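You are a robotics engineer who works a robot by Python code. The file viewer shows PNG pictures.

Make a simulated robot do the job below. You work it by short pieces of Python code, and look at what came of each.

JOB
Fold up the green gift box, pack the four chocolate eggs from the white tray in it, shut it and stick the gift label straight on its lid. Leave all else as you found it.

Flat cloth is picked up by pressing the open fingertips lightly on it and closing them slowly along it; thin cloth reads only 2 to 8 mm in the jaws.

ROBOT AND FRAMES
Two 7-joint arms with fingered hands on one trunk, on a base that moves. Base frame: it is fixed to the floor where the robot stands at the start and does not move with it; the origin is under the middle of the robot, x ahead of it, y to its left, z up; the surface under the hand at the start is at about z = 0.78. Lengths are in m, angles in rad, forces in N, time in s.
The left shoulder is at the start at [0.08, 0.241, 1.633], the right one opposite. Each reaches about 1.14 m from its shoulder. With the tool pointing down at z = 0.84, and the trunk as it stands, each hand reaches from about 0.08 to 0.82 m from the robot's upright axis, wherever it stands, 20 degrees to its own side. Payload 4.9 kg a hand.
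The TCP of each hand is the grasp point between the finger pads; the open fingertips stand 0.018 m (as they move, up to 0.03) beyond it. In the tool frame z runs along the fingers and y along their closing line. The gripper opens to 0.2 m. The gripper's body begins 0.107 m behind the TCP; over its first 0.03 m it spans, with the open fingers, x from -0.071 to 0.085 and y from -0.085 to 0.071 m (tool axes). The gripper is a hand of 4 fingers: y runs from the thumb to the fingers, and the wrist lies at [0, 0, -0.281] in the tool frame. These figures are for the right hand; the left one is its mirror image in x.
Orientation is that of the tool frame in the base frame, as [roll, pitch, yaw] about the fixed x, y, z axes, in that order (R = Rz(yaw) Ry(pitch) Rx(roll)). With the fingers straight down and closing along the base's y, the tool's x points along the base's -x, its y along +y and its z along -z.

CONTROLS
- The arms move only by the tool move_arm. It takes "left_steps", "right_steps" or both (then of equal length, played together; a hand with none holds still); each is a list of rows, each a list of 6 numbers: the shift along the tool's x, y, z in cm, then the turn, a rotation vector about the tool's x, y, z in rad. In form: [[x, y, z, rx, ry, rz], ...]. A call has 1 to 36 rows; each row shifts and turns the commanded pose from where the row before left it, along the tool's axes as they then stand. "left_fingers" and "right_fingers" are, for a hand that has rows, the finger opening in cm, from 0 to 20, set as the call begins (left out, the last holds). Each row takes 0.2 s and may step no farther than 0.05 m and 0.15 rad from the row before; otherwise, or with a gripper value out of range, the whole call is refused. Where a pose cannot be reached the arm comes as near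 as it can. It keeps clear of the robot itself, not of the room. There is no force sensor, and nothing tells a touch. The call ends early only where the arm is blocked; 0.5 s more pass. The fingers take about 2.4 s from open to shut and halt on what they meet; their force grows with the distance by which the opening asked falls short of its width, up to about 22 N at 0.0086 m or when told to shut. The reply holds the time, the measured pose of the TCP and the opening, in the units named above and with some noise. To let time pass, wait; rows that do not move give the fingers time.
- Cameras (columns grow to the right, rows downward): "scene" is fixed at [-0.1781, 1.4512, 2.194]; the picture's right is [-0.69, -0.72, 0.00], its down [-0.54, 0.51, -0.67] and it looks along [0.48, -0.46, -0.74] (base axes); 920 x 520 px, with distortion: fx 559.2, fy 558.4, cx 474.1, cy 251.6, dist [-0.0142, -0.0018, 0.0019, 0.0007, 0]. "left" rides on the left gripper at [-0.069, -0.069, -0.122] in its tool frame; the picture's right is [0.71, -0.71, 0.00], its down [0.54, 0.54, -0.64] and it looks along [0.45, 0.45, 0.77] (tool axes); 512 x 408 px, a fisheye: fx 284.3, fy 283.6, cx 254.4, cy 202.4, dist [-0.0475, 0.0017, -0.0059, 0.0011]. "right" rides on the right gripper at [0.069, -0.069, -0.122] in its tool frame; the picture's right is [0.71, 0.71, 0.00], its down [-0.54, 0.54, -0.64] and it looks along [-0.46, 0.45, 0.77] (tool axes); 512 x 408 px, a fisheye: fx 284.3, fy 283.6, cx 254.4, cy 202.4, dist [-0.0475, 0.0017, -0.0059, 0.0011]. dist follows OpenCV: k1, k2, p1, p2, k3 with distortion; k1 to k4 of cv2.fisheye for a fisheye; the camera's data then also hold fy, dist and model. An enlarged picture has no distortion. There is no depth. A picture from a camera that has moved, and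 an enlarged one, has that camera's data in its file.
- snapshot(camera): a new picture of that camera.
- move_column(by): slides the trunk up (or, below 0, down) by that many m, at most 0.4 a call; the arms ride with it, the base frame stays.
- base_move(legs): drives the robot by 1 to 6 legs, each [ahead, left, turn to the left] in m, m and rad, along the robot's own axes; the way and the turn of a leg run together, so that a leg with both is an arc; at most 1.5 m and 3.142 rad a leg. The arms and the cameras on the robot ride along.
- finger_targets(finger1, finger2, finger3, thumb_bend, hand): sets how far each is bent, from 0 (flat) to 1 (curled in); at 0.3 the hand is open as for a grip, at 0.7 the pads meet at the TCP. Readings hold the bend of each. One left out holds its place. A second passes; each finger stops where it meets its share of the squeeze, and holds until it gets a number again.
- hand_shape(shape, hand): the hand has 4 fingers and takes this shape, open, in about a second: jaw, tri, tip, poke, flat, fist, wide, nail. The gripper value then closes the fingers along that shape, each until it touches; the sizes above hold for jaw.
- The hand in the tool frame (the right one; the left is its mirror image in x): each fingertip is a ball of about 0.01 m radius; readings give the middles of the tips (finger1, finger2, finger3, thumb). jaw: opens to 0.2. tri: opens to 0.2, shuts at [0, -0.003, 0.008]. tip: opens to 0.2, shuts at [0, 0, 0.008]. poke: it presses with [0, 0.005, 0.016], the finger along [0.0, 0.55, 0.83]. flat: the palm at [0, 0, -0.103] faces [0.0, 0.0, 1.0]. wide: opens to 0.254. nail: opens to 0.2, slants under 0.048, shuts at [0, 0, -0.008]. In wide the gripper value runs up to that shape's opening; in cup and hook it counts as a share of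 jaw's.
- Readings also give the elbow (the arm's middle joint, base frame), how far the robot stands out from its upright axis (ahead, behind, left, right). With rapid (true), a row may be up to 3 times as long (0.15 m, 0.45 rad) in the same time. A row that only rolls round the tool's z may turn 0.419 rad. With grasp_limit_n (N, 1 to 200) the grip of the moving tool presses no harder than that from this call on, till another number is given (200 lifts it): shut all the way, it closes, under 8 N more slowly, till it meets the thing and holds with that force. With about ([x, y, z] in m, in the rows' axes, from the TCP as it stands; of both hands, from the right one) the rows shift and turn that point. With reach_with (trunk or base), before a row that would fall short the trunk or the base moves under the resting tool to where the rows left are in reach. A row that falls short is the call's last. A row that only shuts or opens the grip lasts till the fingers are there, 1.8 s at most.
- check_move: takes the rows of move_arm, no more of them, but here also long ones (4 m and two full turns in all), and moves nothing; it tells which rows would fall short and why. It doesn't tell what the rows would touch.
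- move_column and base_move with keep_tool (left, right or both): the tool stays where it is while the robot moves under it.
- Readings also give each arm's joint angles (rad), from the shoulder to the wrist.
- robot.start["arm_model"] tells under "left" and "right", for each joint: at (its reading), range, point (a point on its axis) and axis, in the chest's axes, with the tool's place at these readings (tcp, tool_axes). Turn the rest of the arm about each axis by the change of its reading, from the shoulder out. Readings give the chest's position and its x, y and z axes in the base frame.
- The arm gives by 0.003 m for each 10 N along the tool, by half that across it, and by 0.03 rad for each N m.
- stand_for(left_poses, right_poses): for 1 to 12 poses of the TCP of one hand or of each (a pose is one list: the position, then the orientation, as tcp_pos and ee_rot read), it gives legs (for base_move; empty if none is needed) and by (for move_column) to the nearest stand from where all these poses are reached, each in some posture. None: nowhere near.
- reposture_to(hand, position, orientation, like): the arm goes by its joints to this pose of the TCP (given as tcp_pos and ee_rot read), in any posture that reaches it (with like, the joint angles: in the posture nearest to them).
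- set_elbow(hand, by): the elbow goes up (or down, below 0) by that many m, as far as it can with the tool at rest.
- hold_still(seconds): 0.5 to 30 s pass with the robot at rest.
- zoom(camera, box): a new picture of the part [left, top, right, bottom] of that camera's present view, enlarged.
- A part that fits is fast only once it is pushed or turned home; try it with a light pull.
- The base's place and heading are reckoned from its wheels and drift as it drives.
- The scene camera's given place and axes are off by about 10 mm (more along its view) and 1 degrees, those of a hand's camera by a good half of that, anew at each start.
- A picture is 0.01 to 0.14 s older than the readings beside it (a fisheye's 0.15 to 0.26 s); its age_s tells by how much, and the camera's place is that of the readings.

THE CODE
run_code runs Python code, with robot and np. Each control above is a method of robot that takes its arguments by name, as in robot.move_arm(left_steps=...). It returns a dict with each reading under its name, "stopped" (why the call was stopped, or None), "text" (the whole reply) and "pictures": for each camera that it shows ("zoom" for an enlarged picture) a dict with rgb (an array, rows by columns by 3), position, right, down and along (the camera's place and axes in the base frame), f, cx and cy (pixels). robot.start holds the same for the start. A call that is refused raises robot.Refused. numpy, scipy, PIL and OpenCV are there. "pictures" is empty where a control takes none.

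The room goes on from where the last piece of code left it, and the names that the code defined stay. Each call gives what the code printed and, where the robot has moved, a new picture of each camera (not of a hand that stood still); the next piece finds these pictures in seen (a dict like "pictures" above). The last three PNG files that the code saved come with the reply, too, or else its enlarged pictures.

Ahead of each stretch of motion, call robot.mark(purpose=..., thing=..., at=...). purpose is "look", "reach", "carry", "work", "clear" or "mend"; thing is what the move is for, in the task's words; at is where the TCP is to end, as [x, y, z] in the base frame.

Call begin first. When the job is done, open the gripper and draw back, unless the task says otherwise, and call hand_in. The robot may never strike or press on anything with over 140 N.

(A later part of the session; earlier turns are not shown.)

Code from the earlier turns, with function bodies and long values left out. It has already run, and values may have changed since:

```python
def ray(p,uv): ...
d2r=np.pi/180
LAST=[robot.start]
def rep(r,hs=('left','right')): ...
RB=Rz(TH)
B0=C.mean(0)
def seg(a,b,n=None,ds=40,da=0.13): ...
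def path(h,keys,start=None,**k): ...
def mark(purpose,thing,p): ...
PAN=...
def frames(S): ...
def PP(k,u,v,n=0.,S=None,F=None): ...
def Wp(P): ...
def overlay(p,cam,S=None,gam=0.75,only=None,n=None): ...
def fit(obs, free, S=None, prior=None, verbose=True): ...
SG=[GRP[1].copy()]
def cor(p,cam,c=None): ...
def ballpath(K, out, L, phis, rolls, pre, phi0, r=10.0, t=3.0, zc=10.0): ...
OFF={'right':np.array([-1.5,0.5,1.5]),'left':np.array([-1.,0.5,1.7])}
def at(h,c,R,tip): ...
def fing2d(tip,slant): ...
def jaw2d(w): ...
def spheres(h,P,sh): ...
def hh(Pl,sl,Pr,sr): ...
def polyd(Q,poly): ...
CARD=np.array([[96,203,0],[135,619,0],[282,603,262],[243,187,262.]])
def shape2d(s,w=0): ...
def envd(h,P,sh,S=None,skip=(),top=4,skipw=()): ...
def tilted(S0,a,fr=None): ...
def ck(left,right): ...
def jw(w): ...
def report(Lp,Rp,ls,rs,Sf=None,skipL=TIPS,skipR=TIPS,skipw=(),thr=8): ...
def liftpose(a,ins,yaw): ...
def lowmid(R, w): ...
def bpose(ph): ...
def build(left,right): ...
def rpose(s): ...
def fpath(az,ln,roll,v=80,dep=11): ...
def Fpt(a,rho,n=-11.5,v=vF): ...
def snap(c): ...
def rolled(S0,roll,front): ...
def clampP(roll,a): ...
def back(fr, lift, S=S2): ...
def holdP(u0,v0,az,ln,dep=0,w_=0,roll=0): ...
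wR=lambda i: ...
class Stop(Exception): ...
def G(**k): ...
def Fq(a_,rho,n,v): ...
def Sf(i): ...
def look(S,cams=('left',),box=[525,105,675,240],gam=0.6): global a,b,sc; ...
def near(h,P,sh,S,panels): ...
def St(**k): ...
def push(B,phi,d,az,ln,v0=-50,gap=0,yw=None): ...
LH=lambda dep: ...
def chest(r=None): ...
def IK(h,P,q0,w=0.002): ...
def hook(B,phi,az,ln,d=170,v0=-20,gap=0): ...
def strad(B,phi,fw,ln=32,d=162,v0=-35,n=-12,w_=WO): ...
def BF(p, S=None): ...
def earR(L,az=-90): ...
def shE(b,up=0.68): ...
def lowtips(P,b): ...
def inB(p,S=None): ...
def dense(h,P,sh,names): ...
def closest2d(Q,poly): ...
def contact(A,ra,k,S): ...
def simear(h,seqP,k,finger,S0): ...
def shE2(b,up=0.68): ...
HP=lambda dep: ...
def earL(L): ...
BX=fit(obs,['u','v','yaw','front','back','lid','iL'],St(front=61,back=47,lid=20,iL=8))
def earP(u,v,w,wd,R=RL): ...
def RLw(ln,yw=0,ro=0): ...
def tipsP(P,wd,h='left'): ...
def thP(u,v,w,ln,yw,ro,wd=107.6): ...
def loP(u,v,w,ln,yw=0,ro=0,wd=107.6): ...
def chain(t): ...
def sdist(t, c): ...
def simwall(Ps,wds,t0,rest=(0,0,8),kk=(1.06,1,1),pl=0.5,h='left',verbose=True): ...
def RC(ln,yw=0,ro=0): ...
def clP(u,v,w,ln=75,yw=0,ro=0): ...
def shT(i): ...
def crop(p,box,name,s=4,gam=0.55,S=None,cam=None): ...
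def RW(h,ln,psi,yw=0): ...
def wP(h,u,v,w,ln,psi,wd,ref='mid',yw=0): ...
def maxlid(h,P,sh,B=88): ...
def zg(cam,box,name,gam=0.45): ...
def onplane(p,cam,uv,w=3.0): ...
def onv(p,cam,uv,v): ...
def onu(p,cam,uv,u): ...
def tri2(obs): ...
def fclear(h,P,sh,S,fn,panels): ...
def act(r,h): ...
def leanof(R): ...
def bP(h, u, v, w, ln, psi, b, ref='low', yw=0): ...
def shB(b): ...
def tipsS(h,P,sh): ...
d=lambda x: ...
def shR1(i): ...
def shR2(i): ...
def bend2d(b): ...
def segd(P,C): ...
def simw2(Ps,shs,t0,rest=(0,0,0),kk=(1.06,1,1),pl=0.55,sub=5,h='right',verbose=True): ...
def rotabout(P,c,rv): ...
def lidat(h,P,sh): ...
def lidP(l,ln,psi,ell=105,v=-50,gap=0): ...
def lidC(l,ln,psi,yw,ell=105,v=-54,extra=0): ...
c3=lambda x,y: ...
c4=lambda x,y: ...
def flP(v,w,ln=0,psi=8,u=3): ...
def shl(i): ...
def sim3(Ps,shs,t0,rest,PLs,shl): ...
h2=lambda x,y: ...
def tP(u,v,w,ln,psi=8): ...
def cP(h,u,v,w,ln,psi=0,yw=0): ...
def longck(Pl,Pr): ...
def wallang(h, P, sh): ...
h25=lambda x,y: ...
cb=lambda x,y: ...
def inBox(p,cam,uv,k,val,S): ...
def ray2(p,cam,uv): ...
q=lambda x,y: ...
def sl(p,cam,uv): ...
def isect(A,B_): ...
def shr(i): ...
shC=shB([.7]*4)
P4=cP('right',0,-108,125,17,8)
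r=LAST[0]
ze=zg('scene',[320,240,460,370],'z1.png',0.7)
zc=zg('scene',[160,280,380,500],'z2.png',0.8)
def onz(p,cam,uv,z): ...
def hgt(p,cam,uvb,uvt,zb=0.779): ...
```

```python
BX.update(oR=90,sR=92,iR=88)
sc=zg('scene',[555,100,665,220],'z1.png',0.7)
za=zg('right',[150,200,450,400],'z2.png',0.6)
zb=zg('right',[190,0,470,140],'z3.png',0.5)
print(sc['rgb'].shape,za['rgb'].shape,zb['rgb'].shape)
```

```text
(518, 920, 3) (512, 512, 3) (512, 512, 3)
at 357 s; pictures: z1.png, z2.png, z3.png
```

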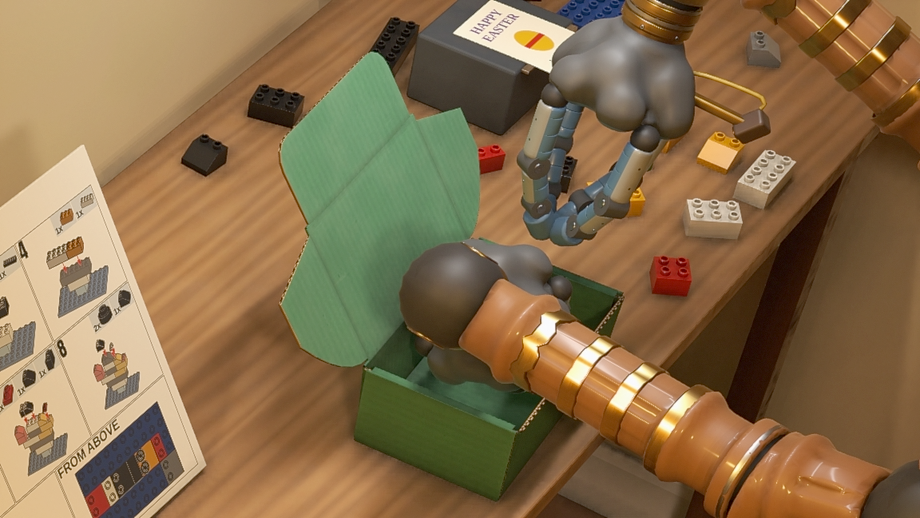

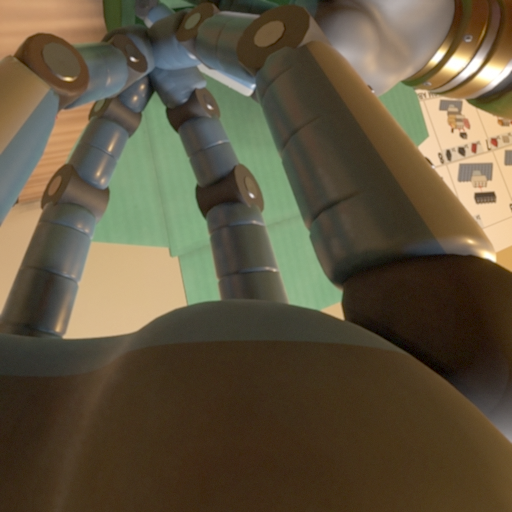

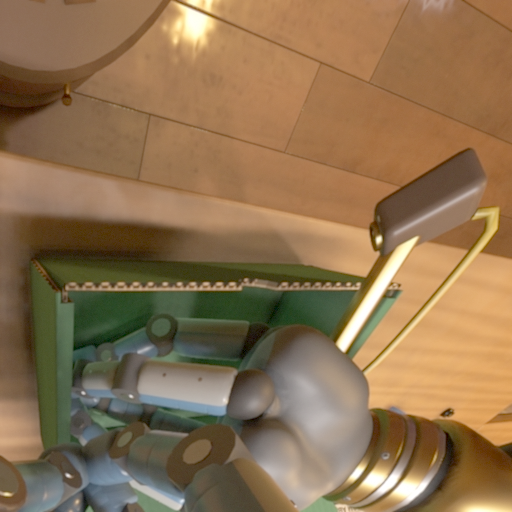

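```python
obs=[('scene',sc,(354,440),'oL',(67.5,108,-1.5)),('scene',sc,(499,501),'oL',(-67.5,108,-1.5)),
('scene',sc,(516,431),'front',(-143.5,105,0)),('scene',sc,(623,294),'front',(-143.5,-105,0)),
('scene',sc,(460,108),'dR',(243,-166.5,1.5)),('scene',sc,(280,303),'dL',(243,166.5,1.5)),('scene',sc,(301,347),'dL',(202,166.5,1.5)),('scene',sc,(307,224),'lid',(276,97.5,1.5)),('scene',sc,(412,113),'lid',(276,-97.5,1.5)),
('right',zb,(31,259),'oR',(-67.5,-108,-1.5)),('right',zb,(66,286),'front',(-143.5,-105,0)),('right',zb,(401,287),'front',(-143.5,105,0)),('right',za,(170,256),'lid',(276,-97.5,1.5)),('right',za,(428,136),'dL',(243,166.5,1.5)),
('scene',sc,(363,366),'back',(144.5,105,0))]
S1=fit(obs,['u','v','yaw','front','back','lid'])
S2=fit([o for o in obs if o[0]=='scene'],['u','v','yaw','front','back','lid'])
S3=fit([o for o in obs if o[0]=='right'],['u','v','yaw','front','lid'])
look(S1,('left','right'),box=[555,100,665,220])
for w in (0,20,35,45,60,100,200): print(w,np.round(jw(w)[0],0).tolist())
```

```text
{'u': -61.8, 'v': -7.6, 'yaw': -0.6, 'front': 89.1, 'back': 85.1, 'lid': -30.7} res [1.3 2.4 1.  3.  1.6 1.2 0.1 2.7 1.4 3.5 1.3 3.6 1.1 1.6 0.4]
{'u': -62.9, 'v': -8.8, 'yaw': -0.6, 'front': 90.2, 'back': 84.4, 'lid': -30.0} res [0.5 1.1 1.1 2.3 2.  1.  0.6 2.3 1.7 0.7]
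{'u': -59.2, 'v': -5.5, 'yaw': -0.6, 'front': 87.2, 'lid': -31.8} res [0.2 0.9 2.5 1.  0.6]
0 [[58.0, -112.0], [48.0, -48.0], [32.0, -12.0], [10.0, 8.0]]
20 [[58.0, -112.0], [60.0, -47.0], [42.0, -13.0], [20.0, 8.0]]
35 [[58.0, -112.0], [67.0, -48.0], [49.0, -13.0], [28.0, 8.0]]
45 [[58.0, -112.0], [71.0, -48.0], [53.0, -14.0], [32.0, 8.0]]
60 [[58.0, -112.0], [77.0, -50.0], [60.0, -15.0], [40.0, 8.0]]
100 [[58.0, -112.0], [88.0, -54.0], [77.0, -17.0], [60.0, 8.0]]
200 [[58.0, -112.0], [95.0, -59.0], [108.0, -22.0], [110.0, 8.0]]
at 357 s; pictures: o1.png, o3.png, o2.png
```

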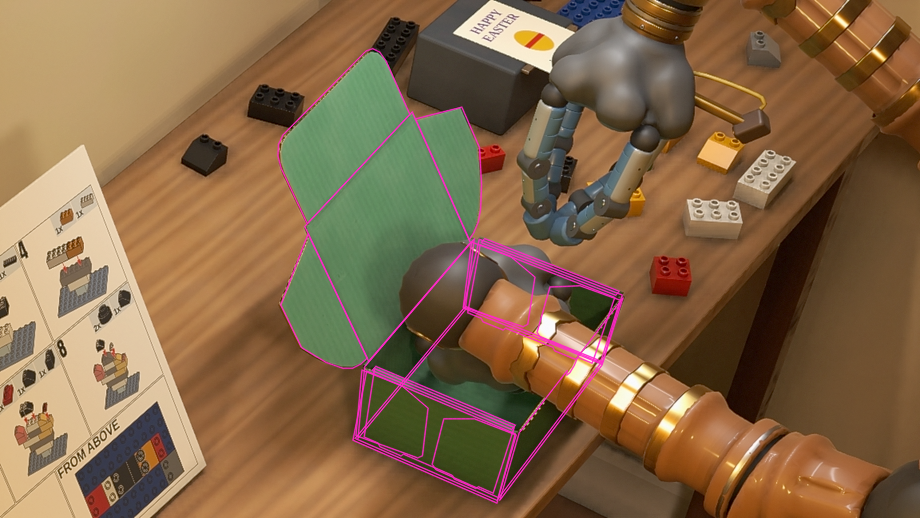

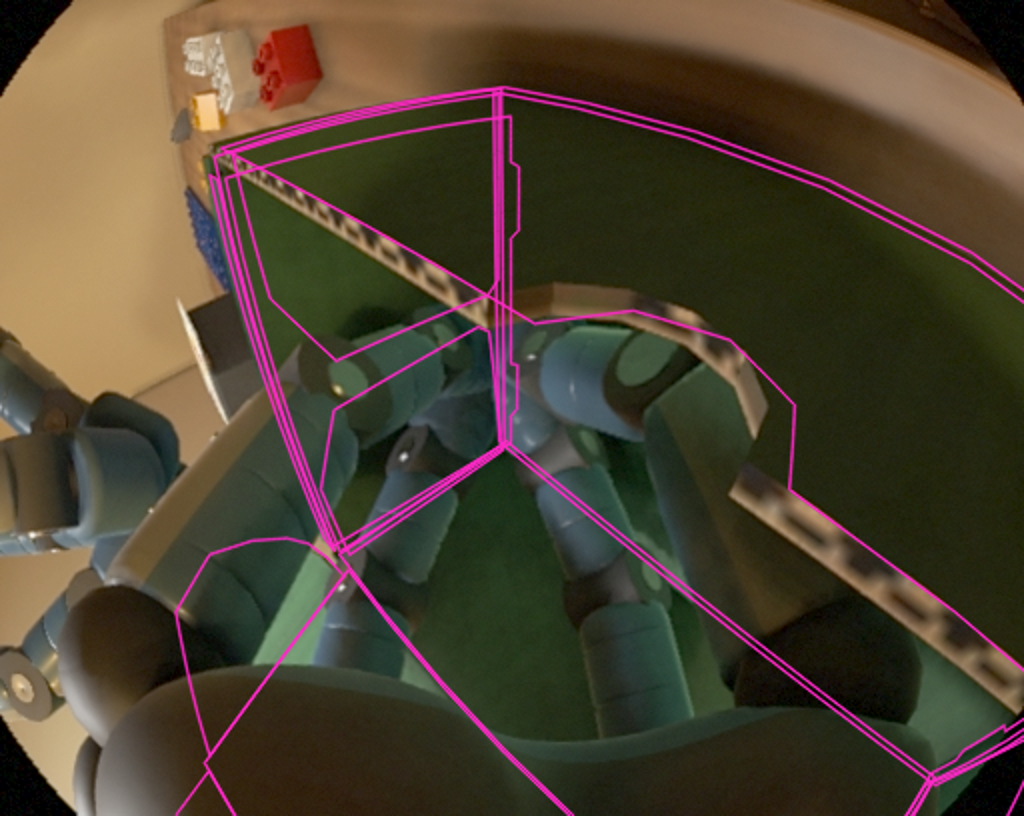

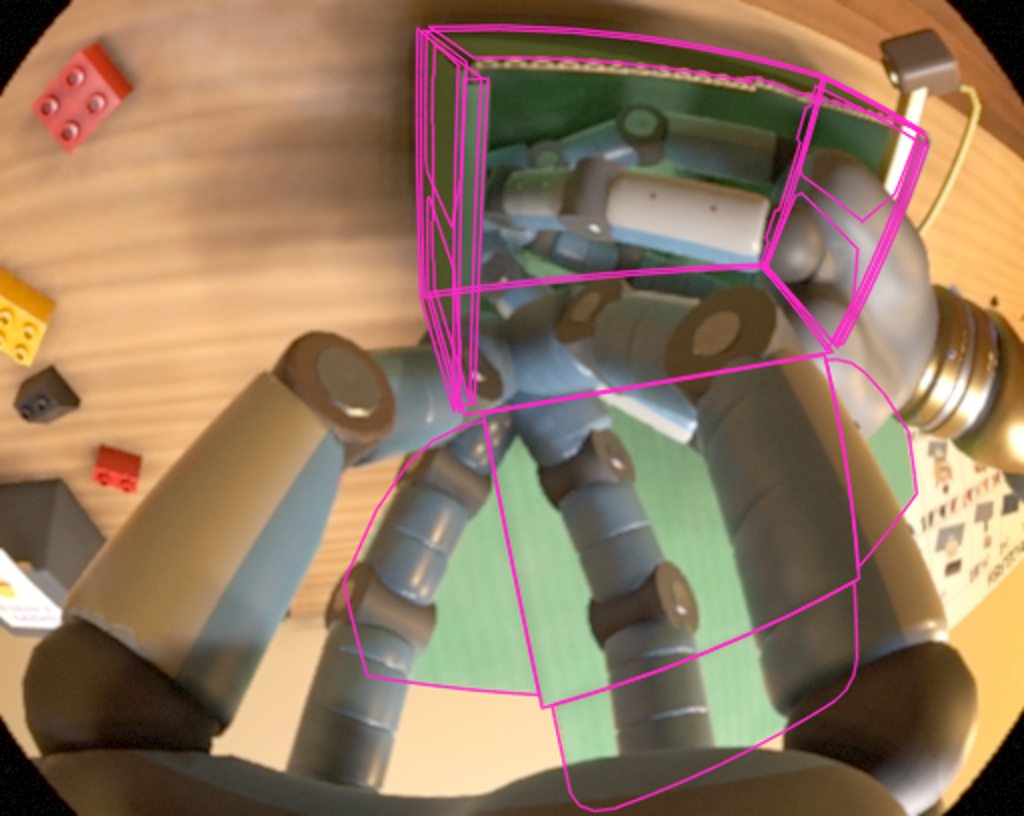

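```python
BX.update(u=-61.0,v=-7.0,yaw=-0.6,front=88.5,back=85.0,lid=-31.0,dR=0,dL=0,tuck=0)
from scipy.optimize import minimize
def pdist(A,ra,S,names):
    F=frames(S); out=[]
    for k in names:
        R,t=F[k]; Q=(A-t)@R; out.append(np.hypot(polyd(Q[:,:2],PAN[k][3]),Q[:,2])-1.5-ra)
    return np.array(out)
def Ecr(D,L):
    a=abs(D); 
    return L*(0.5*a*a if a<29 else 0.5*29*29+19*(a-29)+0.17*(a*a-29*29))
LEN=dict(lid=195,dR=121,dL=121,tuck=186)
def simfold(h,poses,sh,free,S0,other=None,rest=None,every=3,names=('lid','tuck','dR','dL')):
    S=dict(S0); rest=rest or {k:S0[k] for k in free}; x=np.array([S[k] for k in free],float); out=[]
    if other: Ao,ro,no=spheres(*other)
    for i,P in enumerate(poses):
        A,ra,na=spheres(h,P,sh)
        if other: A=np.r_[A,Ao]; ra=np.r_[ra,ro]; na=na+['O'+n for n in no]
        def E(x):
            S.update(zip(free,x)); D=pdist(A,ra,S,names)
            return sum(Ecr(v-rest[k],LEN[k]) for k,v in zip(free,x))+3000*(np.minimum(D,0)**2).sum()
        x=minimize(E,x,method='L-BFGS-B',bounds=[(v-7,v+7) for v in x]).x
        S.update(zip(free,x)); D=pdist(A,ra,S,names); c=sorted({(names[a_],na[b_]) for a_,b_ in zip(*np.where(D<0.05))})
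        if i%every==every-1 or i==len(poses)-1: print(i,inB(P[0]+P[1]@[0,0,8]).round(0),x.round(0),c,round(D.min(),1))
    return S
PL=act(LAST[0],'left')
for lid in (-31,-10,0,10,20): print(lid,envd('left',PL,shC,St(lid=lid),skipw=('base','table','iR','oR','sR','eFR','eBR'),top=4))
K=[cP('right',150,-152,122,55,12),cP('right',100,-150,140,55,12),cP('right',62,-140,152,55,12),cP('right',38,-116,152,55,12),cP('right',38,-96,150,55,12)]
print(envd('right',K[0],shC))
ps=[]; 
for a_,b_ in zip(K[:-1],K[1:]): ps+=seg(a_,b_,None,ds=3)
S=simfold('right',ps,shC,['lid','dR'],BX,other=('left',PL,shC))
print([hh(PL,shC,k,shC) for k in K])
```

```text
-31 [(11.7, 'palm', 'back'), (11.8, 'palm', 'lid'), (13.3, 'palm', 'front'), (20.9, 'palm', 'iL')]
-10 [(5.7, 'palm', 'lid'), (11.7, 'palm', 'back'), (13.3, 'palm', 'front'), (20.9, 'palm', 'iL')]
0 [(0.5, 'palm', 'lid'), (11.7, 'palm', 'back'), (13.3, 'palm', 'front'), (20.9, 'palm', 'iL')]
10 [(-5.6, 'palm', 'lid'), (11.7, 'palm', 'back'), (13.3, 'palm', 'front'), (20.5, 'wrist', 'dL')]
20 [(-12.5, 'palm', 'lid'), (3.5, 'wrist', 'dL'), (10.1, 'wrist', 'tuck'), (11.7, 'palm', 'back')]
[(-12.0, 'f1m', 'dR'), (43.5, 'f1d', 'lid'), (58.0, 'f2m', 'tuck'), (78.7, 'palm', 'DISP')]
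2 [ 142. -152.  125.] [-27.  -2.] [('dR', 'f1d'), ('dR', 'f1m')] -9.4
5 [ 133. -151.  128.] [-23.   1.] [('dR', 'f1d'), ('dR', 'f1m')] -9.7
8 [ 125. -151.  131.] [-18.   4.] [('dR', 'f1d'), ('dR', 'f1m')] -10.0
11 [ 117. -151.  134.] [-14.   7.] [('dR', 'f1d'), ('dR', 'f1m')] -10.4
14 [ 108. -150.  137.] [-15.  10.] [('dR', 'f1d'), ('dR', 'f1dT'), ('dR', 'f1m')] -10.0
17 [ 100. -150.  140.] [-11.  13.] [('dR', 'f1d'), ('dR', 'f1dT'), ('dR', 'f1m')] -10.4
20 [  92. -148.  143.] [-15.  20.] [('dR', 'f1d'), ('dR', 'f1dT'), ('dR', 'thd'), ('dR', 'thdT')] -9.6
23 [  84. -146.  145.] [-15.  29.] [('dR', 'f1d'), ('dR', 'f1dT'), ('dR', 'thd'), ('dR', 'thdT')] -10.2
26 [  76. -144.  148.] [-14.  33.] [('dR', 'f1d'), ('dR', 'f1dT'), ('dR', 'f2d'), ('dR', 'f2dT'), ('dR', 'f2m'), ('dR', 'thd'), ('dR', 'thdT')] -10.5
29 [  67. -141.  150.] [-11.  38.] [('dR', 'f1d'), ('dR', 'f1dT'), ('dR', 'f2d'), ('dR', 'f2dT'), ('dR', 'thd'), ('dR', 'thdT')] -9.9
32 [  60. -138.  152.] [-7. 43.] [('dR', 'f1d'), ('dR', 'f1dT'), ('dR', 'f2d'), ('dR', 'f2dT'), ('dR', 'thd'), ('dR', 'thdT')] -9.5
35 [  54. -132.  152.] [-3. 47.] [('dR', 'f1d'), ('dR', 'f1dT'), ('dR', 'f1m'), ('dR', 'f2d'), ('dR', 'f2dT'), ('dR', 'thd'), ('dR', 'thdT')] -9.1
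38 [  48. -126.  152.] [ 3. 51.] [('dR', 'f1d'), ('dR', 'f1dT'), ('dR', 'f1m'), ('dR', 'f2d'), ('dR', 'f2dT'), ('dR', 'thd'), ('dR', 'thdT'), ('lid', 'Opalm')] -8.0
41 [  42. -120.  152.] [ 8. 55.] [('dR', 'f1d'), ('dR', 'f1dT'), ('dR', 'f1m'), ('dR', 'f2d'), ('dR', 'f2dT'), ('dR', 'f3dT'), ('dR', 'thd'), ('dR', 'thdT'), ('lid', 'Opalm')] -9.0
44 [  38. -113.  152.] [10. 60.] [('dR', 'f1d'), ('dR', 'f1dT'), ('dR', 'f1m'), ('dR', 'f2d'), ('dR', 'f2dT'), ('dR', 'f2m'), ('dR', 'f3dT'), ('dR', 'thd'), ('dR', 'thdT'), ('dR', 'thm'), ('lid', 'Opalm')] -11.1
47 [  38. -105.  151.] [10. 68.] [('dR', 'f1d'), ('dR', 'f1dT'), ('dR', 'f1m'), ('dR', 'f2d'), ('dR', 'f2dT'), ('dR', 'f2m'), ('dR', 'f3d'), ('dR', 'f3dT'), ('dR', 'thd'), ('dR', 'thdT'), ('lid', 'Opalm')] -11.8
50 [ 38. -96. 150.] [-10.  53.] [('dR', 'f3d'), ('dR', 'f3m')] -8.7
[(112.1, 'f2p', 'f1d'), (90.5, 'f2p', 'f1dT'), (78.0, 'f2p', 'thdT'), (59.2, 'f2p', 'thdT'), (43.2, 'f2p', 'thdT')]
at 357 s; pictures: none, as the robot has not moved
```

```python
q0=LAST[0]['right_joint angles']
for ln,psi,yw in [(55,12,0),(65,0,0),(65,0,-10),(65,0,10),(70,-20,0),(70,-35,0),(60,-20,0)]:
    for c in [(155,-165,120),(165,-160,115)]:
        P=cP('right',*c,ln,psi,yw); print((ln,psi,yw),c,'axis',(inB(P[0]+P[1][:,2])-inB(P[0])).round(2),envd('right',P,shC,top=3),IK('right',P,q0)[:3])
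```

```text
(55, 12, 0) (155, -165, 120) axis [ 0.12  0.82 -0.56] [(-8.6, 'f1m', 'dR'), (57.5, 'f1d', 'lid'), (68.0, 'palm', 'DISP')] (array([ 0.76,  0.25, -0.6 ,  1.49,  1.12, -1.63, -0.93]), np.float64(0.0), np.float64(0.0))
(55, 12, 0) (165, -160, 115) axis [ 0.12  0.82 -0.56] [(-5.0, 'f1m', 'dR'), (55.3, 'f1m', 'lid'), (67.9, 'palm', 'DISP')] (array([ 0.73,  0.27, -0.59,  1.45,  1.13, -1.61, -0.93]), np.float64(0.0), np.float64(0.0))
(65, 0, 0) (155, -165, 120) axis [-0.    0.91 -0.42] [(-3.4, 'f1m', 'dR'), (47.1, 'palm', 'DISP'), (59.9, 'f1d', 'lid')] (array([ 0.65,  0.34, -0.49,  1.25,  1.29, -1.72, -0.86]), np.float64(0.0), np.float64(0.0))
(65, 0, 0) (165, -160, 115) axis [ 0.    0.91 -0.42] [(1.5, 'f1m', 'dR'), (48.2, 'palm', 'DISP'), (59.6, 'f1d', 'lid')] (array([ 0.61,  0.37, -0.48,  1.21,  1.29, -1.69, -0.88]), np.float64(0.0), np.float64(0.0))
(65, 0, -10) (155, -165, 120) axis [ 0.16  0.89 -0.42] [(-7.0, 'f1m', 'dR'), (50.5, 'palm', 'DISP'), (57.9, 'f1d', 'lid')] (array([ 0.76,  0.23, -0.55,  1.4 ,  1.26, -1.61, -0.76]), np.float64(0.0), np.float64(0.0))
(65, 0, -10) (165, -160, 115) axis [ 0.16  0.89 -0.42] [(-2.7, 'f1m', 'dR'), (50.5, 'palm', 'DISP'), (56.5, 'f1d', 'lid')] (array([ 0.73,  0.26, -0.54,  1.36,  1.27, -1.58, -0.77]), np.float64(0.0), np.float64(0.0))
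(65, 0, 10) (155, -165, 120) axis [-0.16  0.89 -0.42] [(0.7, 'f1m', 'dR'), (48.7, 'palm', 'DISP'), (62.0, 'f1d', 'lid')] (array([ 0.54,  0.45, -0.43,  1.08,  1.28, -1.82, -0.98]), np.float64(0.0), np.float64(0.0))
(65, 0, 10) (165, -160, 115) axis [-0.16  0.89 -0.42] [(6.2, 'f1m', 'dR'), (49.9, 'palm', 'DISP'), (61.7, 'f1d', 'lid')] (array([ 0.5 ,  0.48, -0.41,  1.03,  1.28, -1.81, -1.  ]), np.float64(0.0), np.float64(0.0))
(70, -20, 0) (155, -165, 120) axis [-0.12  0.94 -0.32] [(2.9, 'f1m', 'dR'), (38.5, 'palm', 'DISP'), (61.9, 'f1d', 'lid')] (array([ 0.53,  0.44, -0.38,  1.02,  1.36, -1.81, -0.64]), np.float64(0.0), np.float64(0.0))
(70, -20, 0) (165, -160, 115) axis [-0.12  0.94 -0.32] [(11.0, 'f1m', 'dR'), (40.6, 'palm', 'DISP'), (61.9, 'f1d', 'lid')] (array([ 0.49,  0.47, -0.36,  0.96,  1.35, -1.8 , -0.67]), np.float64(0.0), np.float64(0.0))
(70, -35, 0) (155, -165, 120) axis [-0.2   0.94 -0.28] [(10.3, 'f1m', 'dR'), (37.9, 'palm', 'DISP'), (58.6, 'f3p', 'BRICK')] (array([ 0.45,  0.52, -0.31,  0.86,  1.35, -1.88, -0.47]), np.float64(0.0), np.float64(0.0))
(70, -35, 0) (165, -160, 115) axis [-0.2   0.94 -0.28] [(19.2, 'f1m', 'dR'), (39.2, 'wrist', 'DISP'), (57.3, 'f3p', 'BRICK')] (array([ 0.41,  0.55, -0.28,  0.79,  1.33, -1.87, -0.5 ]), np.float64(0.1), np.float64(0.0))
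(60, -20, 0) (155, -165, 120) axis [-0.17  0.87 -0.47] [(0.4, 'f1m', 'dR'), (55.8, 'palm', 'DISP'), (59.6, 'f1d', 'lid')] (array([ 0.53,  0.45, -0.43,  1.12,  1.24, -1.83, -0.57]), np.float64(0.0), np.float64(0.0))
(60, -20, 0) (165, -160, 115) axis [-0.17  0.87 -0.47] [(9.9, 'f1m', 'dR'), (56.3, 'palm', 'DISP'), (59.3, 'f1d', 'lid')] (array([ 0.49,  0.48, -0.41,  1.06,  1.23, -1.82, -0.59]), np.float64(0.0), np.float64(0.0))
at 357 s; pictures: none, as the robot has not moved
```

```python
K=[cP('right',165,-168,114,65,-22),cP('right',105,-152,134,65,-12),cP('right',66,-138,148,62,-3),cP('right',44,-116,150,60,0),cP('right',42,-94,148,58,0),cP('right',48,-84,148,58,0)]
print(envd('right',K[0],shC))
ps=[]; 
for a_,b_ in zip(K[:-1],K[1:]): ps+=seg(a_,b_,None,ds=2.5)
S=simfold('right',ps,shC,['lid','dR'],BX,other=('left',PL,shC),every=4)
print([hh(PL,shC,k,shC) for k in K]); print([envd('right',k,shC,S,skipw=('dR',),top=2) for k in K[3:]])
```

```text
[(13.9, 'f1m', 'dR'), (40.1, 'palm', 'DISP'), (68.1, 'f3m', 'BRICK'), (68.3, 'f1d', 'lid')]
3 [ 156. -166.  117.] [-31.   0.] [] 3.6
7 [ 147. -163.  120.] [-29.   3.] [('dR', 'f1m')] -0.0
11 [ 138. -161.  123.] [-26.   7.] [('dR', 'f1m')] -0.1
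15 [ 129. -159.  126.] [-22.  11.] [('dR', 'f1m')] -0.2
19 [ 121. -156.  129.] [-19.  16.] [('dR', 'f1m')] -0.3
23 [ 112. -154.  132.] [-16.  21.] [('dR', 'f1m')] -0.4
27 [ 103. -151.  135.] [-12.  25.] [('dR', 'f1m')] -0.3
31 [  94. -148.  138.] [-8. 28.] [('dR', 'f1m')] -0.5
35 [  85. -145.  141.] [-8. 38.] [('dR', 'f1m')] -0.6
39 [  77. -142.  144.] [-13.  52.] [('dR', 'f1m')] -0.6
43 [  68. -139.  147.] [-22.  63.] [('dR', 'f1d')] -0.5
47 [  61. -133.  148.] [-23.  70.] [('dR', 'f1d')] -0.7
51 [  54. -126.  149.] [-32.  76.] [('dR', 'f1dT'), ('dR', 'f2dT')] -0.7
55 [  47. -119.  150.] [-28.  83.] [('dR', 'f2dT')] -0.9
59 [  44. -111.  150.] [-37.  89.] [('dR', 'f2d')] -0.9
63 [  43. -101.  149.] [-50.  61.] [('dR', 'f3m')] -0.7
67 [ 43. -92. 148.] [-43.  33.] [('dR', 'f3p')] -0.4
71 [ 48. -84. 148.] [-31.   5.] [] 11.7
[(136.5, 'f2p', 'thdT'), (92.7, 'f2p', 'thdT'), (74.7, 'f2p', 'thdT'), (57.8, 'f2p', 'thdT'), (40.7, 'f2p', 'thdT'), (33.4, 'f2p', 'thdT')]
[[(46.2, 'f3d', 'lid'), (52.4, 'f3d', 'sR')], [(36.1, 'f3m', 'lid'), (47.1, 'thd', 'sR')], [(27.1, 'f3m', 'lid'), (46.0, 'thm', 'sR')]]
at 357 s; pictures: none, as the robot has not moved
```

```python
def closest(Q,poly):
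    P=np.array(poly,float); E=np.roll(P,-1,0)-P
    t=np.clip(((Q[:2]-P)*E).sum(1)/(E*E).sum(1),0,1); C=P+t[:,None]*E; dd=np.linalg.norm(C-Q[:2],axis=1)
    return np.r_[Q[:2] if polyd(Q[None,:2],poly)[0]==0 else C[dd.argmin()],0]
KP=3000.; UN=0.8/210*d2r*d2r*1000   # energy unit -> N mm
def simf(hands,free,S0,rest=None,mu=0.8,every=4,names=('lid','tuck','dR','dL'),extra=None):
    # hands: list of (h, [poses], shape or [shapes])
    S=dict(S0); rest=rest or {k:S0[k] for k in free}; x=np.array([S[k] for k in free],float); con=[]; n=max(len(p) for _,p,_ in hands)
    for i in range(n):
        A=[];ra=[];na=[]
        for h,ps,sh in hands:
            s_=sh(i) if callable(sh) else sh
            a_,r_,n_=spheres(h,ps[min(i,len(ps)-1)],s_); A.append(a_); ra.append(r_); na+=[h[0].upper()+m for m in n_]
        A=np.concatenate(A); ra=np.concatenate(ra)
        S.update(zip(free,x)); near_=np.where(pdist(A,ra,S,names).min(0)<25)[0]
        def E(x):
            S.update(zip(free,x)); e=sum(Ecr(v-rest[k],LEN[k]) for k,v in zip(free,x) if k in LEN)
            if len(near_): e+=KP*(np.minimum(pdist(A[near_],ra[near_],S,names),0)**2).sum()
            F=frames(S)
            for k,j,q,off,nrm,lam in con:
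                R,t=F[k]; rel=(A[j]+off)-(R@q+t); rel=rel-nrm*(rel@nrm); e+=mu*lam*np.sqrt(rel@rel+0.01)
            if extra: e+=extra(S)
            return e
        x=minimize(E,x,method='L-BFGS-B',bounds=[(v-7,v+7) for v in x]).x
        S.update(zip(free,x)); D=pdist(A,ra,S,names); F=frames(S); con=[]; tot={}
        for a_,j in zip(*np.where(D<0)):
            k=names[a_]; R,t=F[k]; q=closest((A[j]-t)@R,PAN[k][3]); c=R@q+t; nrm=(A[j]-c)/np.linalg.norm(A[j]-c); lam=-2*KP*D[a_,j]
            con.append((k,j,q,c-A[j],nrm,lam)); tot[k+':'+na[j]]=round(tot.get(k+':'+na[j],0)+lam*UN,1)
        if every and (i%every==every-1 or i==n-1):
            P=hands[0][1][min(i,len(hands[0][1])-1)]; print(i,inB(P[0]+P[1]@[0,0,8]).round(0),x.round(0),{k:float(v) for k,v in tot.items()})
    return S
def dense(K,ds=2.5):
    ps=[]
    for a_,b_ in zip(K[:-1],K[1:]): ps+=seg(a_,b_,None,ds=ds,da=ds/120)
    return ps
K=[cP('right',165,-168,114,65,-22),cP('right',105,-152,134,65,-12),cP('right',78,-136,143,62,-6),cP('right',66,-114,146,60,-3),cP('right',70,-94,146,58,0)]
for mu in (0,0.5,1.0):
    print('mu',mu); S=simf([('right',dense(K),shC),('left',[PL],shC)],['lid','dR'],BX,mu=mu,every=6)
```

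```text
mu 0
5 [ 152. -164.  118.] [-31.   1.] {'dR:Rf1m': 0.1}
11 [ 138. -161.  123.] [-26.   7.] {'dR:Rf1m': 0.8}
17 [ 125. -157.  127.] [-21.  14.] {'dR:Rf1m': 1.8}
23 [ 112. -154.  132.] [-16.  21.] {'dR:Rf1m': 2.5}
29 [  99. -149.  136.] [-10.  26.] {'dR:Rf1m': 3.4}
35 [  88. -142.  140.] [-4. 34.] {'dR:Rf1m': 4.6}
41 [  77. -134.  143.] [-13.  58.] {'dR:Rf1m': 5.1, 'dR:Rf1d': 0.0}
47 [  70. -122.  145.] [-24.  78.] {'dR:Rf1d': 3.6, 'dR:Rf1dT': 3.6}
53 [  67. -110.  146.] [-33.  93.] {'dR:Rf1dT': 2.1, 'dR:Rf2dT': 6.7}
59 [ 70. -96. 146.] [-42. 108.] {'dR:Rf2dT': 9.0}
60 [ 70. -94. 146.] [-43. 110.] {'dR:Rf2dT': 8.9}
mu 0.5
5 [ 152. -164.  118.] [-31.   1.] {'dR:Rf1m': 0.1}
11 [ 138. -161.  123.] [-26.   7.] {'dR:Rf1m': 0.8}
17 [ 125. -157.  127.] [-21.  14.] {'dR:Rf1m': 2.2}
23 [ 112. -154.  132.] [-17.  21.] {'dR:Rf1m': 2.7}
29 [  99. -149.  136.] [-14.  31.] {'dR:Rf1m': 3.8}
35 [  88. -142.  140.] [-11.  43.] {'dR:Rf1m': 4.6}
41 [  77. -134.  143.] [-9. 54.] {'dR:Rf1m': 5.3}
47 [  70. -122.  145.] [-8. 71.] {'dR:Rf1d': 6.6, 'dR:Rf1dT': 3.2}
53 [  67. -110.  146.] [-8. 96.] {'dR:Rf1dT': 5.5, 'dR:Rf2d': 6.2, 'dR:Rf2dT': 14.8}
59 [ 70. -96. 146.] [-21. 121.] {'dR:Rf2d': 7.7, 'dR:Rf2dT': 10.3}
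60 [ 70. -94. 146.] [-25. 120.] {'dR:Rf2d': 4.9, 'dR:Rf2dT': 10.1}
mu 1.0
5 [ 152. -164.  118.] [-31.   1.] {'dR:Rf1m': 0.1}
11 [ 138. -161.  123.] [-26.   7.] {'dR:Rf1m': 0.9}
17 [ 125. -157.  127.] [-21.  14.] {'dR:Rf1m': 2.7}
23 [ 112. -154.  132.] [-17.  22.] {'dR:Rf1m': 3.0}
29 [  99. -149.  136.] [-14.  32.] {'dR:Rf1m': 3.8}
35 [  88. -142.  140.] [-12.  43.] {'dR:Rf1m': 4.7}
41 [  77. -134.  143.] [-9. 55.] {'dR:Rf1m': 5.2}
47 [  70. -122.  145.] [-9. 72.] {'dR:Rf1d': 6.5, 'dR:Rf1dT': 3.3}
53 [  67. -110.  146.] [-8. 96.] {'dR:Rf1dT': 5.5, 'dR:Rf2d': 6.2, 'dR:Rf2dT': 14.8}
59 [ 70. -96. 146.] [-12. 136.] {'lid:Rf2m': 26.1, 'lid:Rf2d': 9.2, 'dR:Rf2m': 31.1, 'dR:Rf2d': 57.4, 'dR:Rf2dT': 18.3}
60 [ 70. -94. 146.] [-13. 143.] {'lid:Rf2m': 16.4, 'lid:Rf3d': 2.1, 'dR:Rf2m': 26.6, 'dR:Rf2d': 43.1, 'dR:Rf2dT': 8.0, 'dR:Rf3d': 2.1}
at 357 s; pictures: none, as the robot has not moved
```

```python
K=[cP('right',165,-168,114,65,-22),cP('right',105,-152,134,65,-12),cP('right',76,-137,144,62,-6),cP('right',58,-116,148,60,-3),cP('right',57,-100,148,58,0)]
for mu in (0.1,0.8):
    print('mu',mu); S=simf([('right',dense(K[1:]),shC),('left',[PL],shC)],['lid','dR'],St(lid=-16,dR=21),rest=dict(lid=-31,dR=0),mu=mu,every=4)
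A_=[cP('right',55,-180,128,35,0)+(3,),cP('right',120,-202,122,54,-12)+(3,),cP('right',160,-188,115,63,-20)+(2,),K[0]+(1,)]
pa=path('right',A_)
for P in pa: print(inB(P[0]).round(0),envd('right',P,shC,top=2))
print(ck(None,pa+path('right',[K[1]+(3,),K[2]+(2,),K[3]+(2,),K[4]+(1,)],start=K[0])))
```

```text
mu 0.1
3 [  97. -148.  137.] [-9. 28.] {'dR:Rf1m': 3.8}
7 [  88. -143.  140.] [-7. 36.] {'dR:Rf1m': 4.4}
11 [  80. -139.  143.] [-5. 44.] {'dR:Rf1m': 4.9}
15 [  73. -133.  145.] [-5. 54.] {'dR:Rf1m': 5.3, 'dR:Rf1d': 0.2}
19 [  67. -126.  146.] [-13.  70.] {'dR:Rf1d': 6.6, 'dR:Rf1dT': 0.3}
23 [  61. -119.  147.] [-22.  82.] {'dR:Rf1d': 1.4, 'dR:Rf1dT': 5.4}
27 [  58. -111.  148.] [-27.  91.] {'dR:Rf1dT': 3.0, 'dR:Rf2dT': 4.8}
31 [  57. -102.  148.] [-33. 101.] {'dR:Rf2dT': 8.3}
32 [  57. -100.  148.] [-34. 103.] {'dR:Rf2dT': 8.2}
mu 0.8
3 [  97. -148.  137.] [-12.  31.] {'dR:Rf1m': 4.0}
7 [  88. -143.  140.] [-10.  39.] {'dR:Rf1m': 4.5}
11 [  80. -139.  143.] [-8. 47.] {'dR:Rf1m': 4.9}
15 [  73. -133.  145.] [-7. 55.] {'dR:Rf1m': 5.0, 'dR:Rf1d': 0.4}
19 [  67. -126.  146.] [-6. 65.] {'dR:Rf1d': 7.8}
23 [  61. -119.  147.] [-4. 77.] {'dR:Rf1d': 4.3, 'dR:Rf1dT': 6.1}
27 [  58. -111.  148.] [-2. 91.] {'dR:Rf1dT': 7.7, 'dR:Rf2dT': 9.4}
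31 [  57. -102.  148.] [ -3. 117.] {'lid:Rf2m': 9.9, 'lid:Rf2d': 2.7, 'dR:Rf2m': 10.9, 'dR:Rf2d': 37.8, 'dR:Rf2dT': 16.5}
32 [  57. -100.  148.] [ -4. 124.] {'lid:Rf2m': 14.2, 'lid:Rf2d': 0.1, 'dR:Rf2m': 17.3, 'dR:Rf2d': 39.3, 'dR:Rf2dT': 11.5}
[  21. -134.  133.] [(38.8, 'f1dT', 'sR'), (39.7, 'f1dT', 'oR')]
[  38. -159.  134.] [(36.8, 'f3m', 'dR'), (53.1, 'f1dT', 'sR')]
[  55. -185.  135.] [(28.7, 'f2d', 'dR'), (72.5, 'f1dT', 'oR')]
[  77. -193.  132.] [(13.4, 'f2d', 'dR'), (75.3, 'f2d', 'lid')]
[  99. -201.  129.] [(12.8, 'f2d', 'dR'), (80.8, 'palm', 'DISP')]
[ 121. -208.  127.] [(20.9, 'f1dT', 'dR'), (53.4, 'palm', 'DISP')]
[ 141. -202.  123.] [(18.6, 'f1d', 'dR'), (40.1, 'palm', 'DISP')]
[ 161. -195.  118.] [(22.1, 'f1m', 'dR'), (30.0, 'palm', 'DISP')]
[ 166. -175.  117.] [(13.9, 'f1m', 'dR'), (40.1, 'palm', 'DISP')]
every row is in reach
at 357 s; pictures: scene
```

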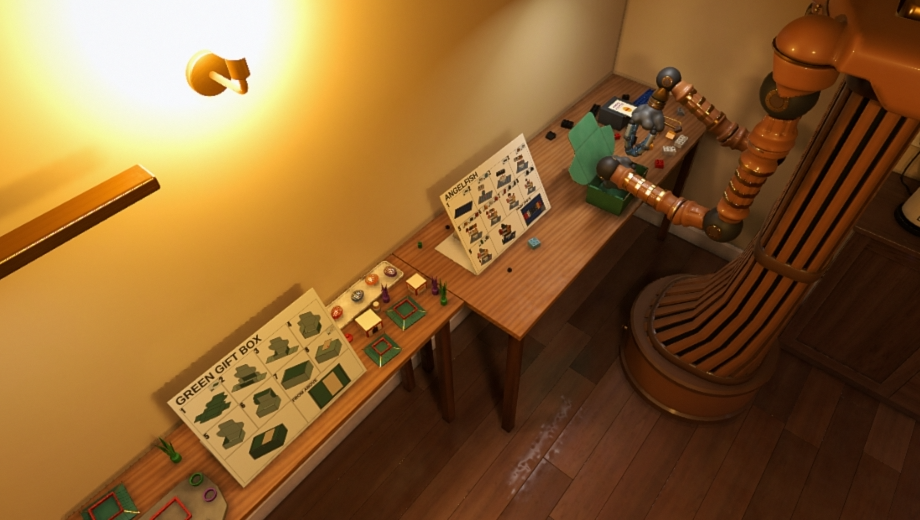

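```python
A_=[cP('right',55,-182,128,35,0)+(3,),cP('right',112,-203,124,52,-11)+(3,),cP('right',156,-184,117,62,-20)+(2,),cP('right',160,-168,116,65,-22)+(1,)]
pa=path('right',A_+[K[1]+(3,),K[2]+(2,),cP('right',64,-123,147,61,-4)+(2,)])
print([envd('right',P,shC,top=1)[0] for P in pa[:9]])
mark('work',"fold in the lid's right flap",K[3][0])
r=G(right=pa)
look(St(lid=-6,dR=68),('right',),box=[555,100,665,220])
```

```text
[(39.0, 'f1dT', 'sR'), (37.4, 'f3m', 'dR'), (29.1, 'f2d', 'dR'), (16.5, 'f2d', 'dR'), (14.4, 'f2d', 'dR'), (21.7, 'f1dT', 'dR'), (14.7, 'f1d', 'dR'), (15.9, 'f1m', 'dR'), (9.0, 'f1m', 'dR')]
t 360.9 stopped None base [0.1674, -0.1553, 0.238] chest z 1.4728
  right tcpB [   1.7 -141.7  150. ] err [-0.2 -4.  -0.9] [ 2.  1. -2.] w 0.0 wide [0.71, 0.7, 0.69, 0.7]
    tipsB [[-8.1, -134.9, 155.6], [5.8, -131.1, 154.8], [11.5, -134.7, 142.5], [-2.5, -137.7, 144.0]] q [0.843, 0.112, -0.648, 1.66, 1.162, -1.833, -0.648]
at 361 s; pictures: scene, right, sc.png, o1.png, o2.png
```

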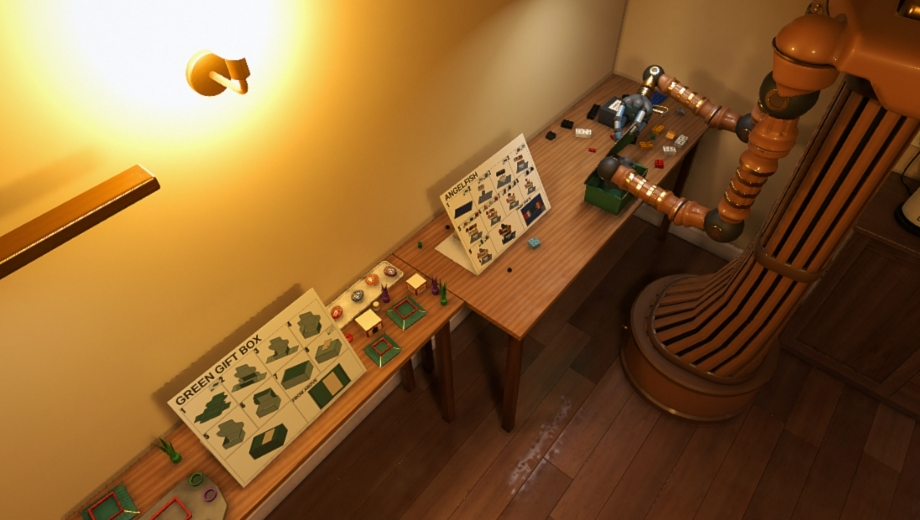

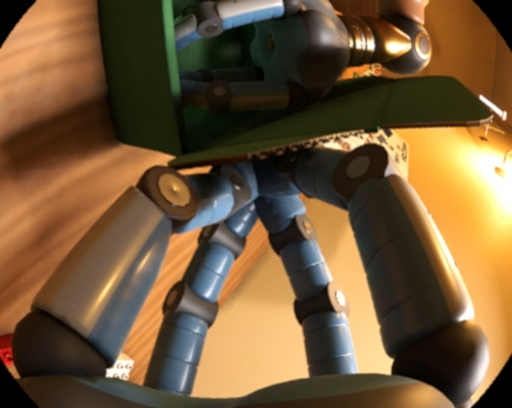

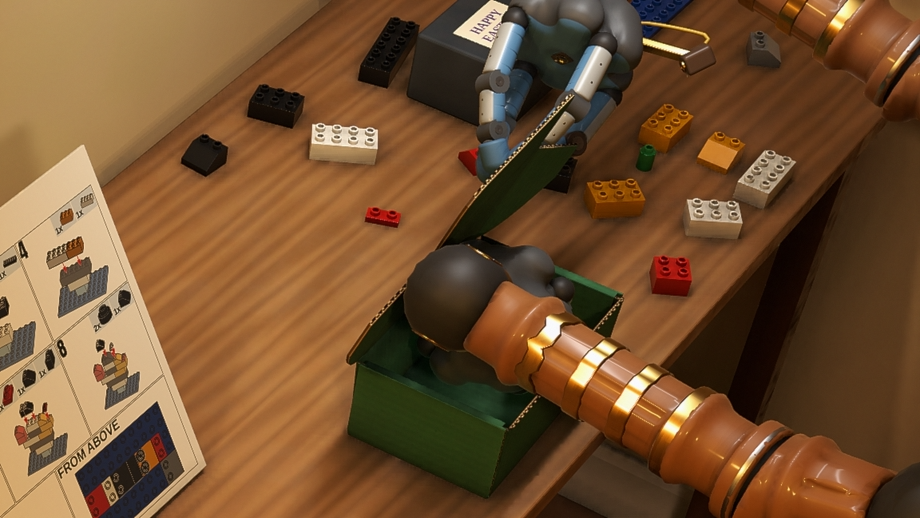

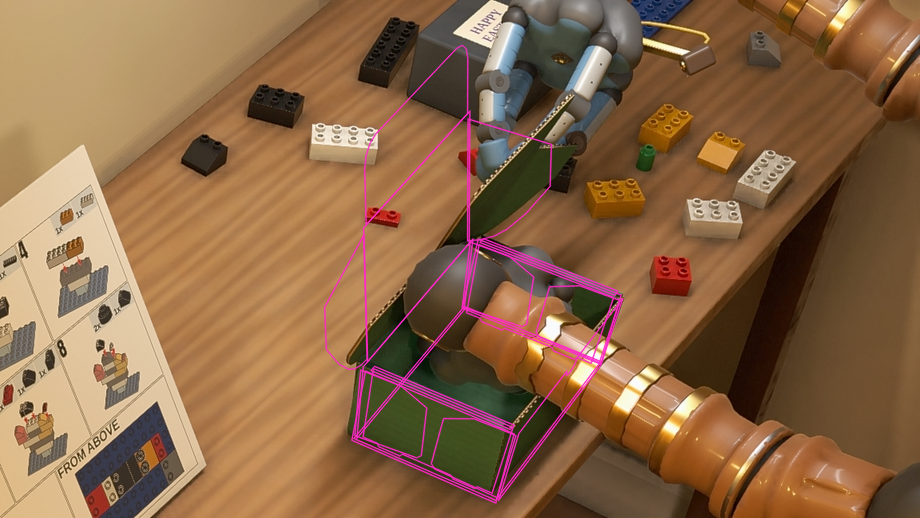

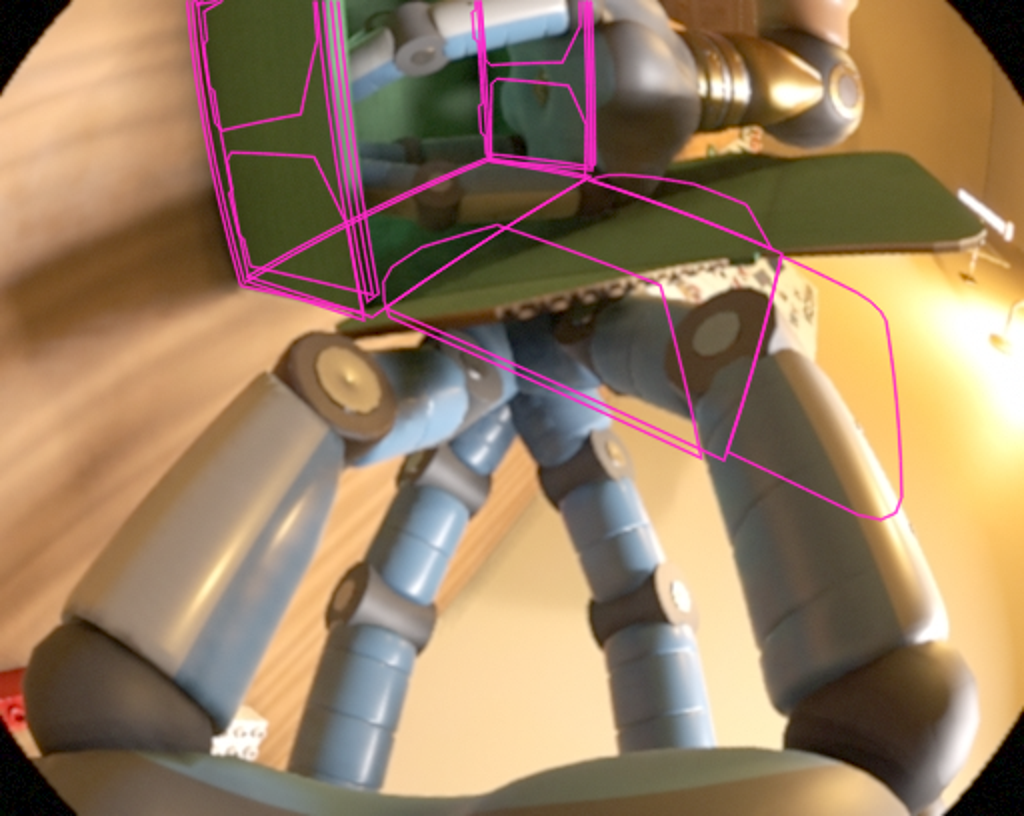

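```python
za=zg('right',[140,40,400,220],'z1.png',0.45)
zb=zg('right',[340,40,512,180],'z2.png',0.45)
sc=zg('scene',[580,110,670,220],'z3.png',0.55)
rep(LAST[0])
```

```text
t 360.9 stopped None base [0.1674, -0.1553, 0.238] chest z 1.4728
  left tcpB [-54.5 -86.9  25.2] err [ 1.3 -0.8  1.5] [ -7. -11.   6.] w 0.0002 wide [0.7, 0.68, 0.69, 0.7]
    tipsB [[-57.7, -97.9, 24.1], [-45.3, -98.2, 23.4], [-47.6, -90.0, 14.0], [-60.7, -89.3, 15.4]] q [-0.248, -0.072, 0.023, 1.653, 0.846, -1.381, -0.646]
  right tcpB [   1.7 -141.7  150. ] err [-0.2 -4.  -0.9] [ 2.  1. -2.] w 0.0 wide [0.71, 0.7, 0.69, 0.7]
    tipsB [[-8.1, -134.9, 155.6], [5.8, -131.1, 154.8], [11.5, -134.7, 142.5], [-2.5, -137.7, 144.0]] q [0.843, 0.112, -0.648, 1.66, 1.162, -1.833, -0.648]
at 361 s; pictures: z1.png, z2.png, z3.png
```

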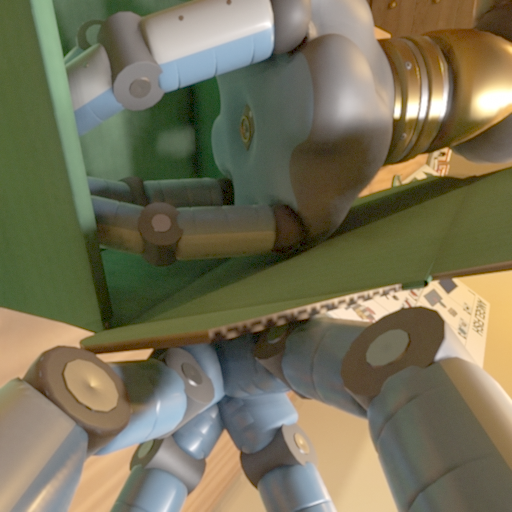

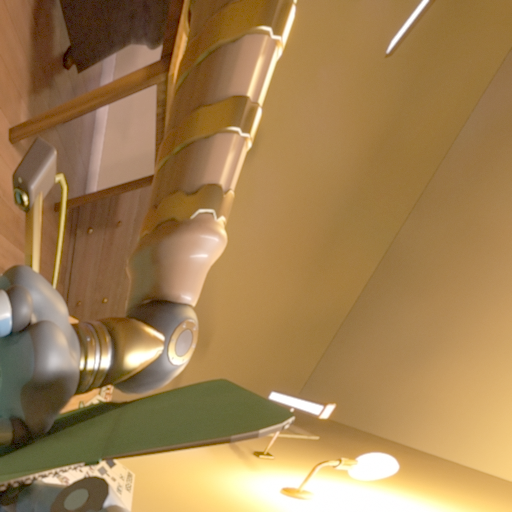

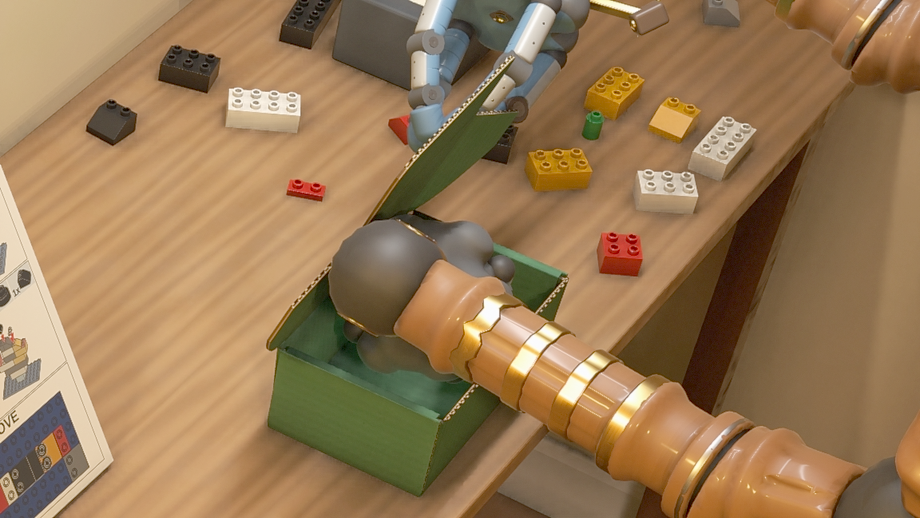

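```python
obs=[('scene',sc,(267,426),'oL',(67.5,108,-1.5)),('scene',sc,(420,496),'oL',(-67.5,108,-1.5)),
('scene',sc,(443,420),'front',(-143.5,105,0)),('scene',sc,(567,276),'front',(-143.5,-105,0)),
('scene',sc,(516,112),'dR',(243,-166.5,1.5)),('scene',sc,(514,56),'tuck',(346,-80,1.5)),
('right',za,(430,279),'lid',(276,-97.5,1.5)),('right',za,(210,332),'dR',(202,-166.5,1.5)),('right',za,(311,311),'dR',(243,-166.5,1.5)),('right',za,(97,331),'oR',(67.5,-186.5,-1.5)),
('right',zb,(222,379),'tuck',(346,80,1.5)),('right',zb,(294,415),'tuck',(346,-80,1.5))]
S1=fit(obs,['u','v','yaw','front','back','lid','dR','tuck'],St(lid=15,dR=20))
look(S1,('right',),box=[555,100,665,220])
print(envd('right',act(LAST[0],'right'),shC,S1),envd('left',act(LAST[0],'left'),shC,S1,top=8))
```

```text
{'u': -59.8, 'v': -1.3, 'yaw': -2.3, 'front': 89.4, 'back': 98.2, 'lid': -1.8, 'dR': 16.1, 'tuck': 18.4} res [ 6.   6.7  5.7  6.5  4.8  2.4  7.  30.2 16.2  5.5  1.8  0.9]
[(-0.9, 'thm', 'dR'), (21.6, 'f1dT', 'lid'), (43.3, 'f1m', 'tuck'), (53.9, 'f3dT', 'sR')] [(-21.5, 'palm', 'lid'), (-7.1, 'f1d', 'iR'), (-3.4, 'f1d', 'eFR'), (-3.4, 'f1dT', 'eBR'), (-1.9, 'palm', 'back'), (-0.6, 'f1d', 'oR'), (-0.4, 'thd', 'base'), (2.6, 'thd', 'table')]
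at 361 s; pictures: sc.png, o1.png, o2.png
```

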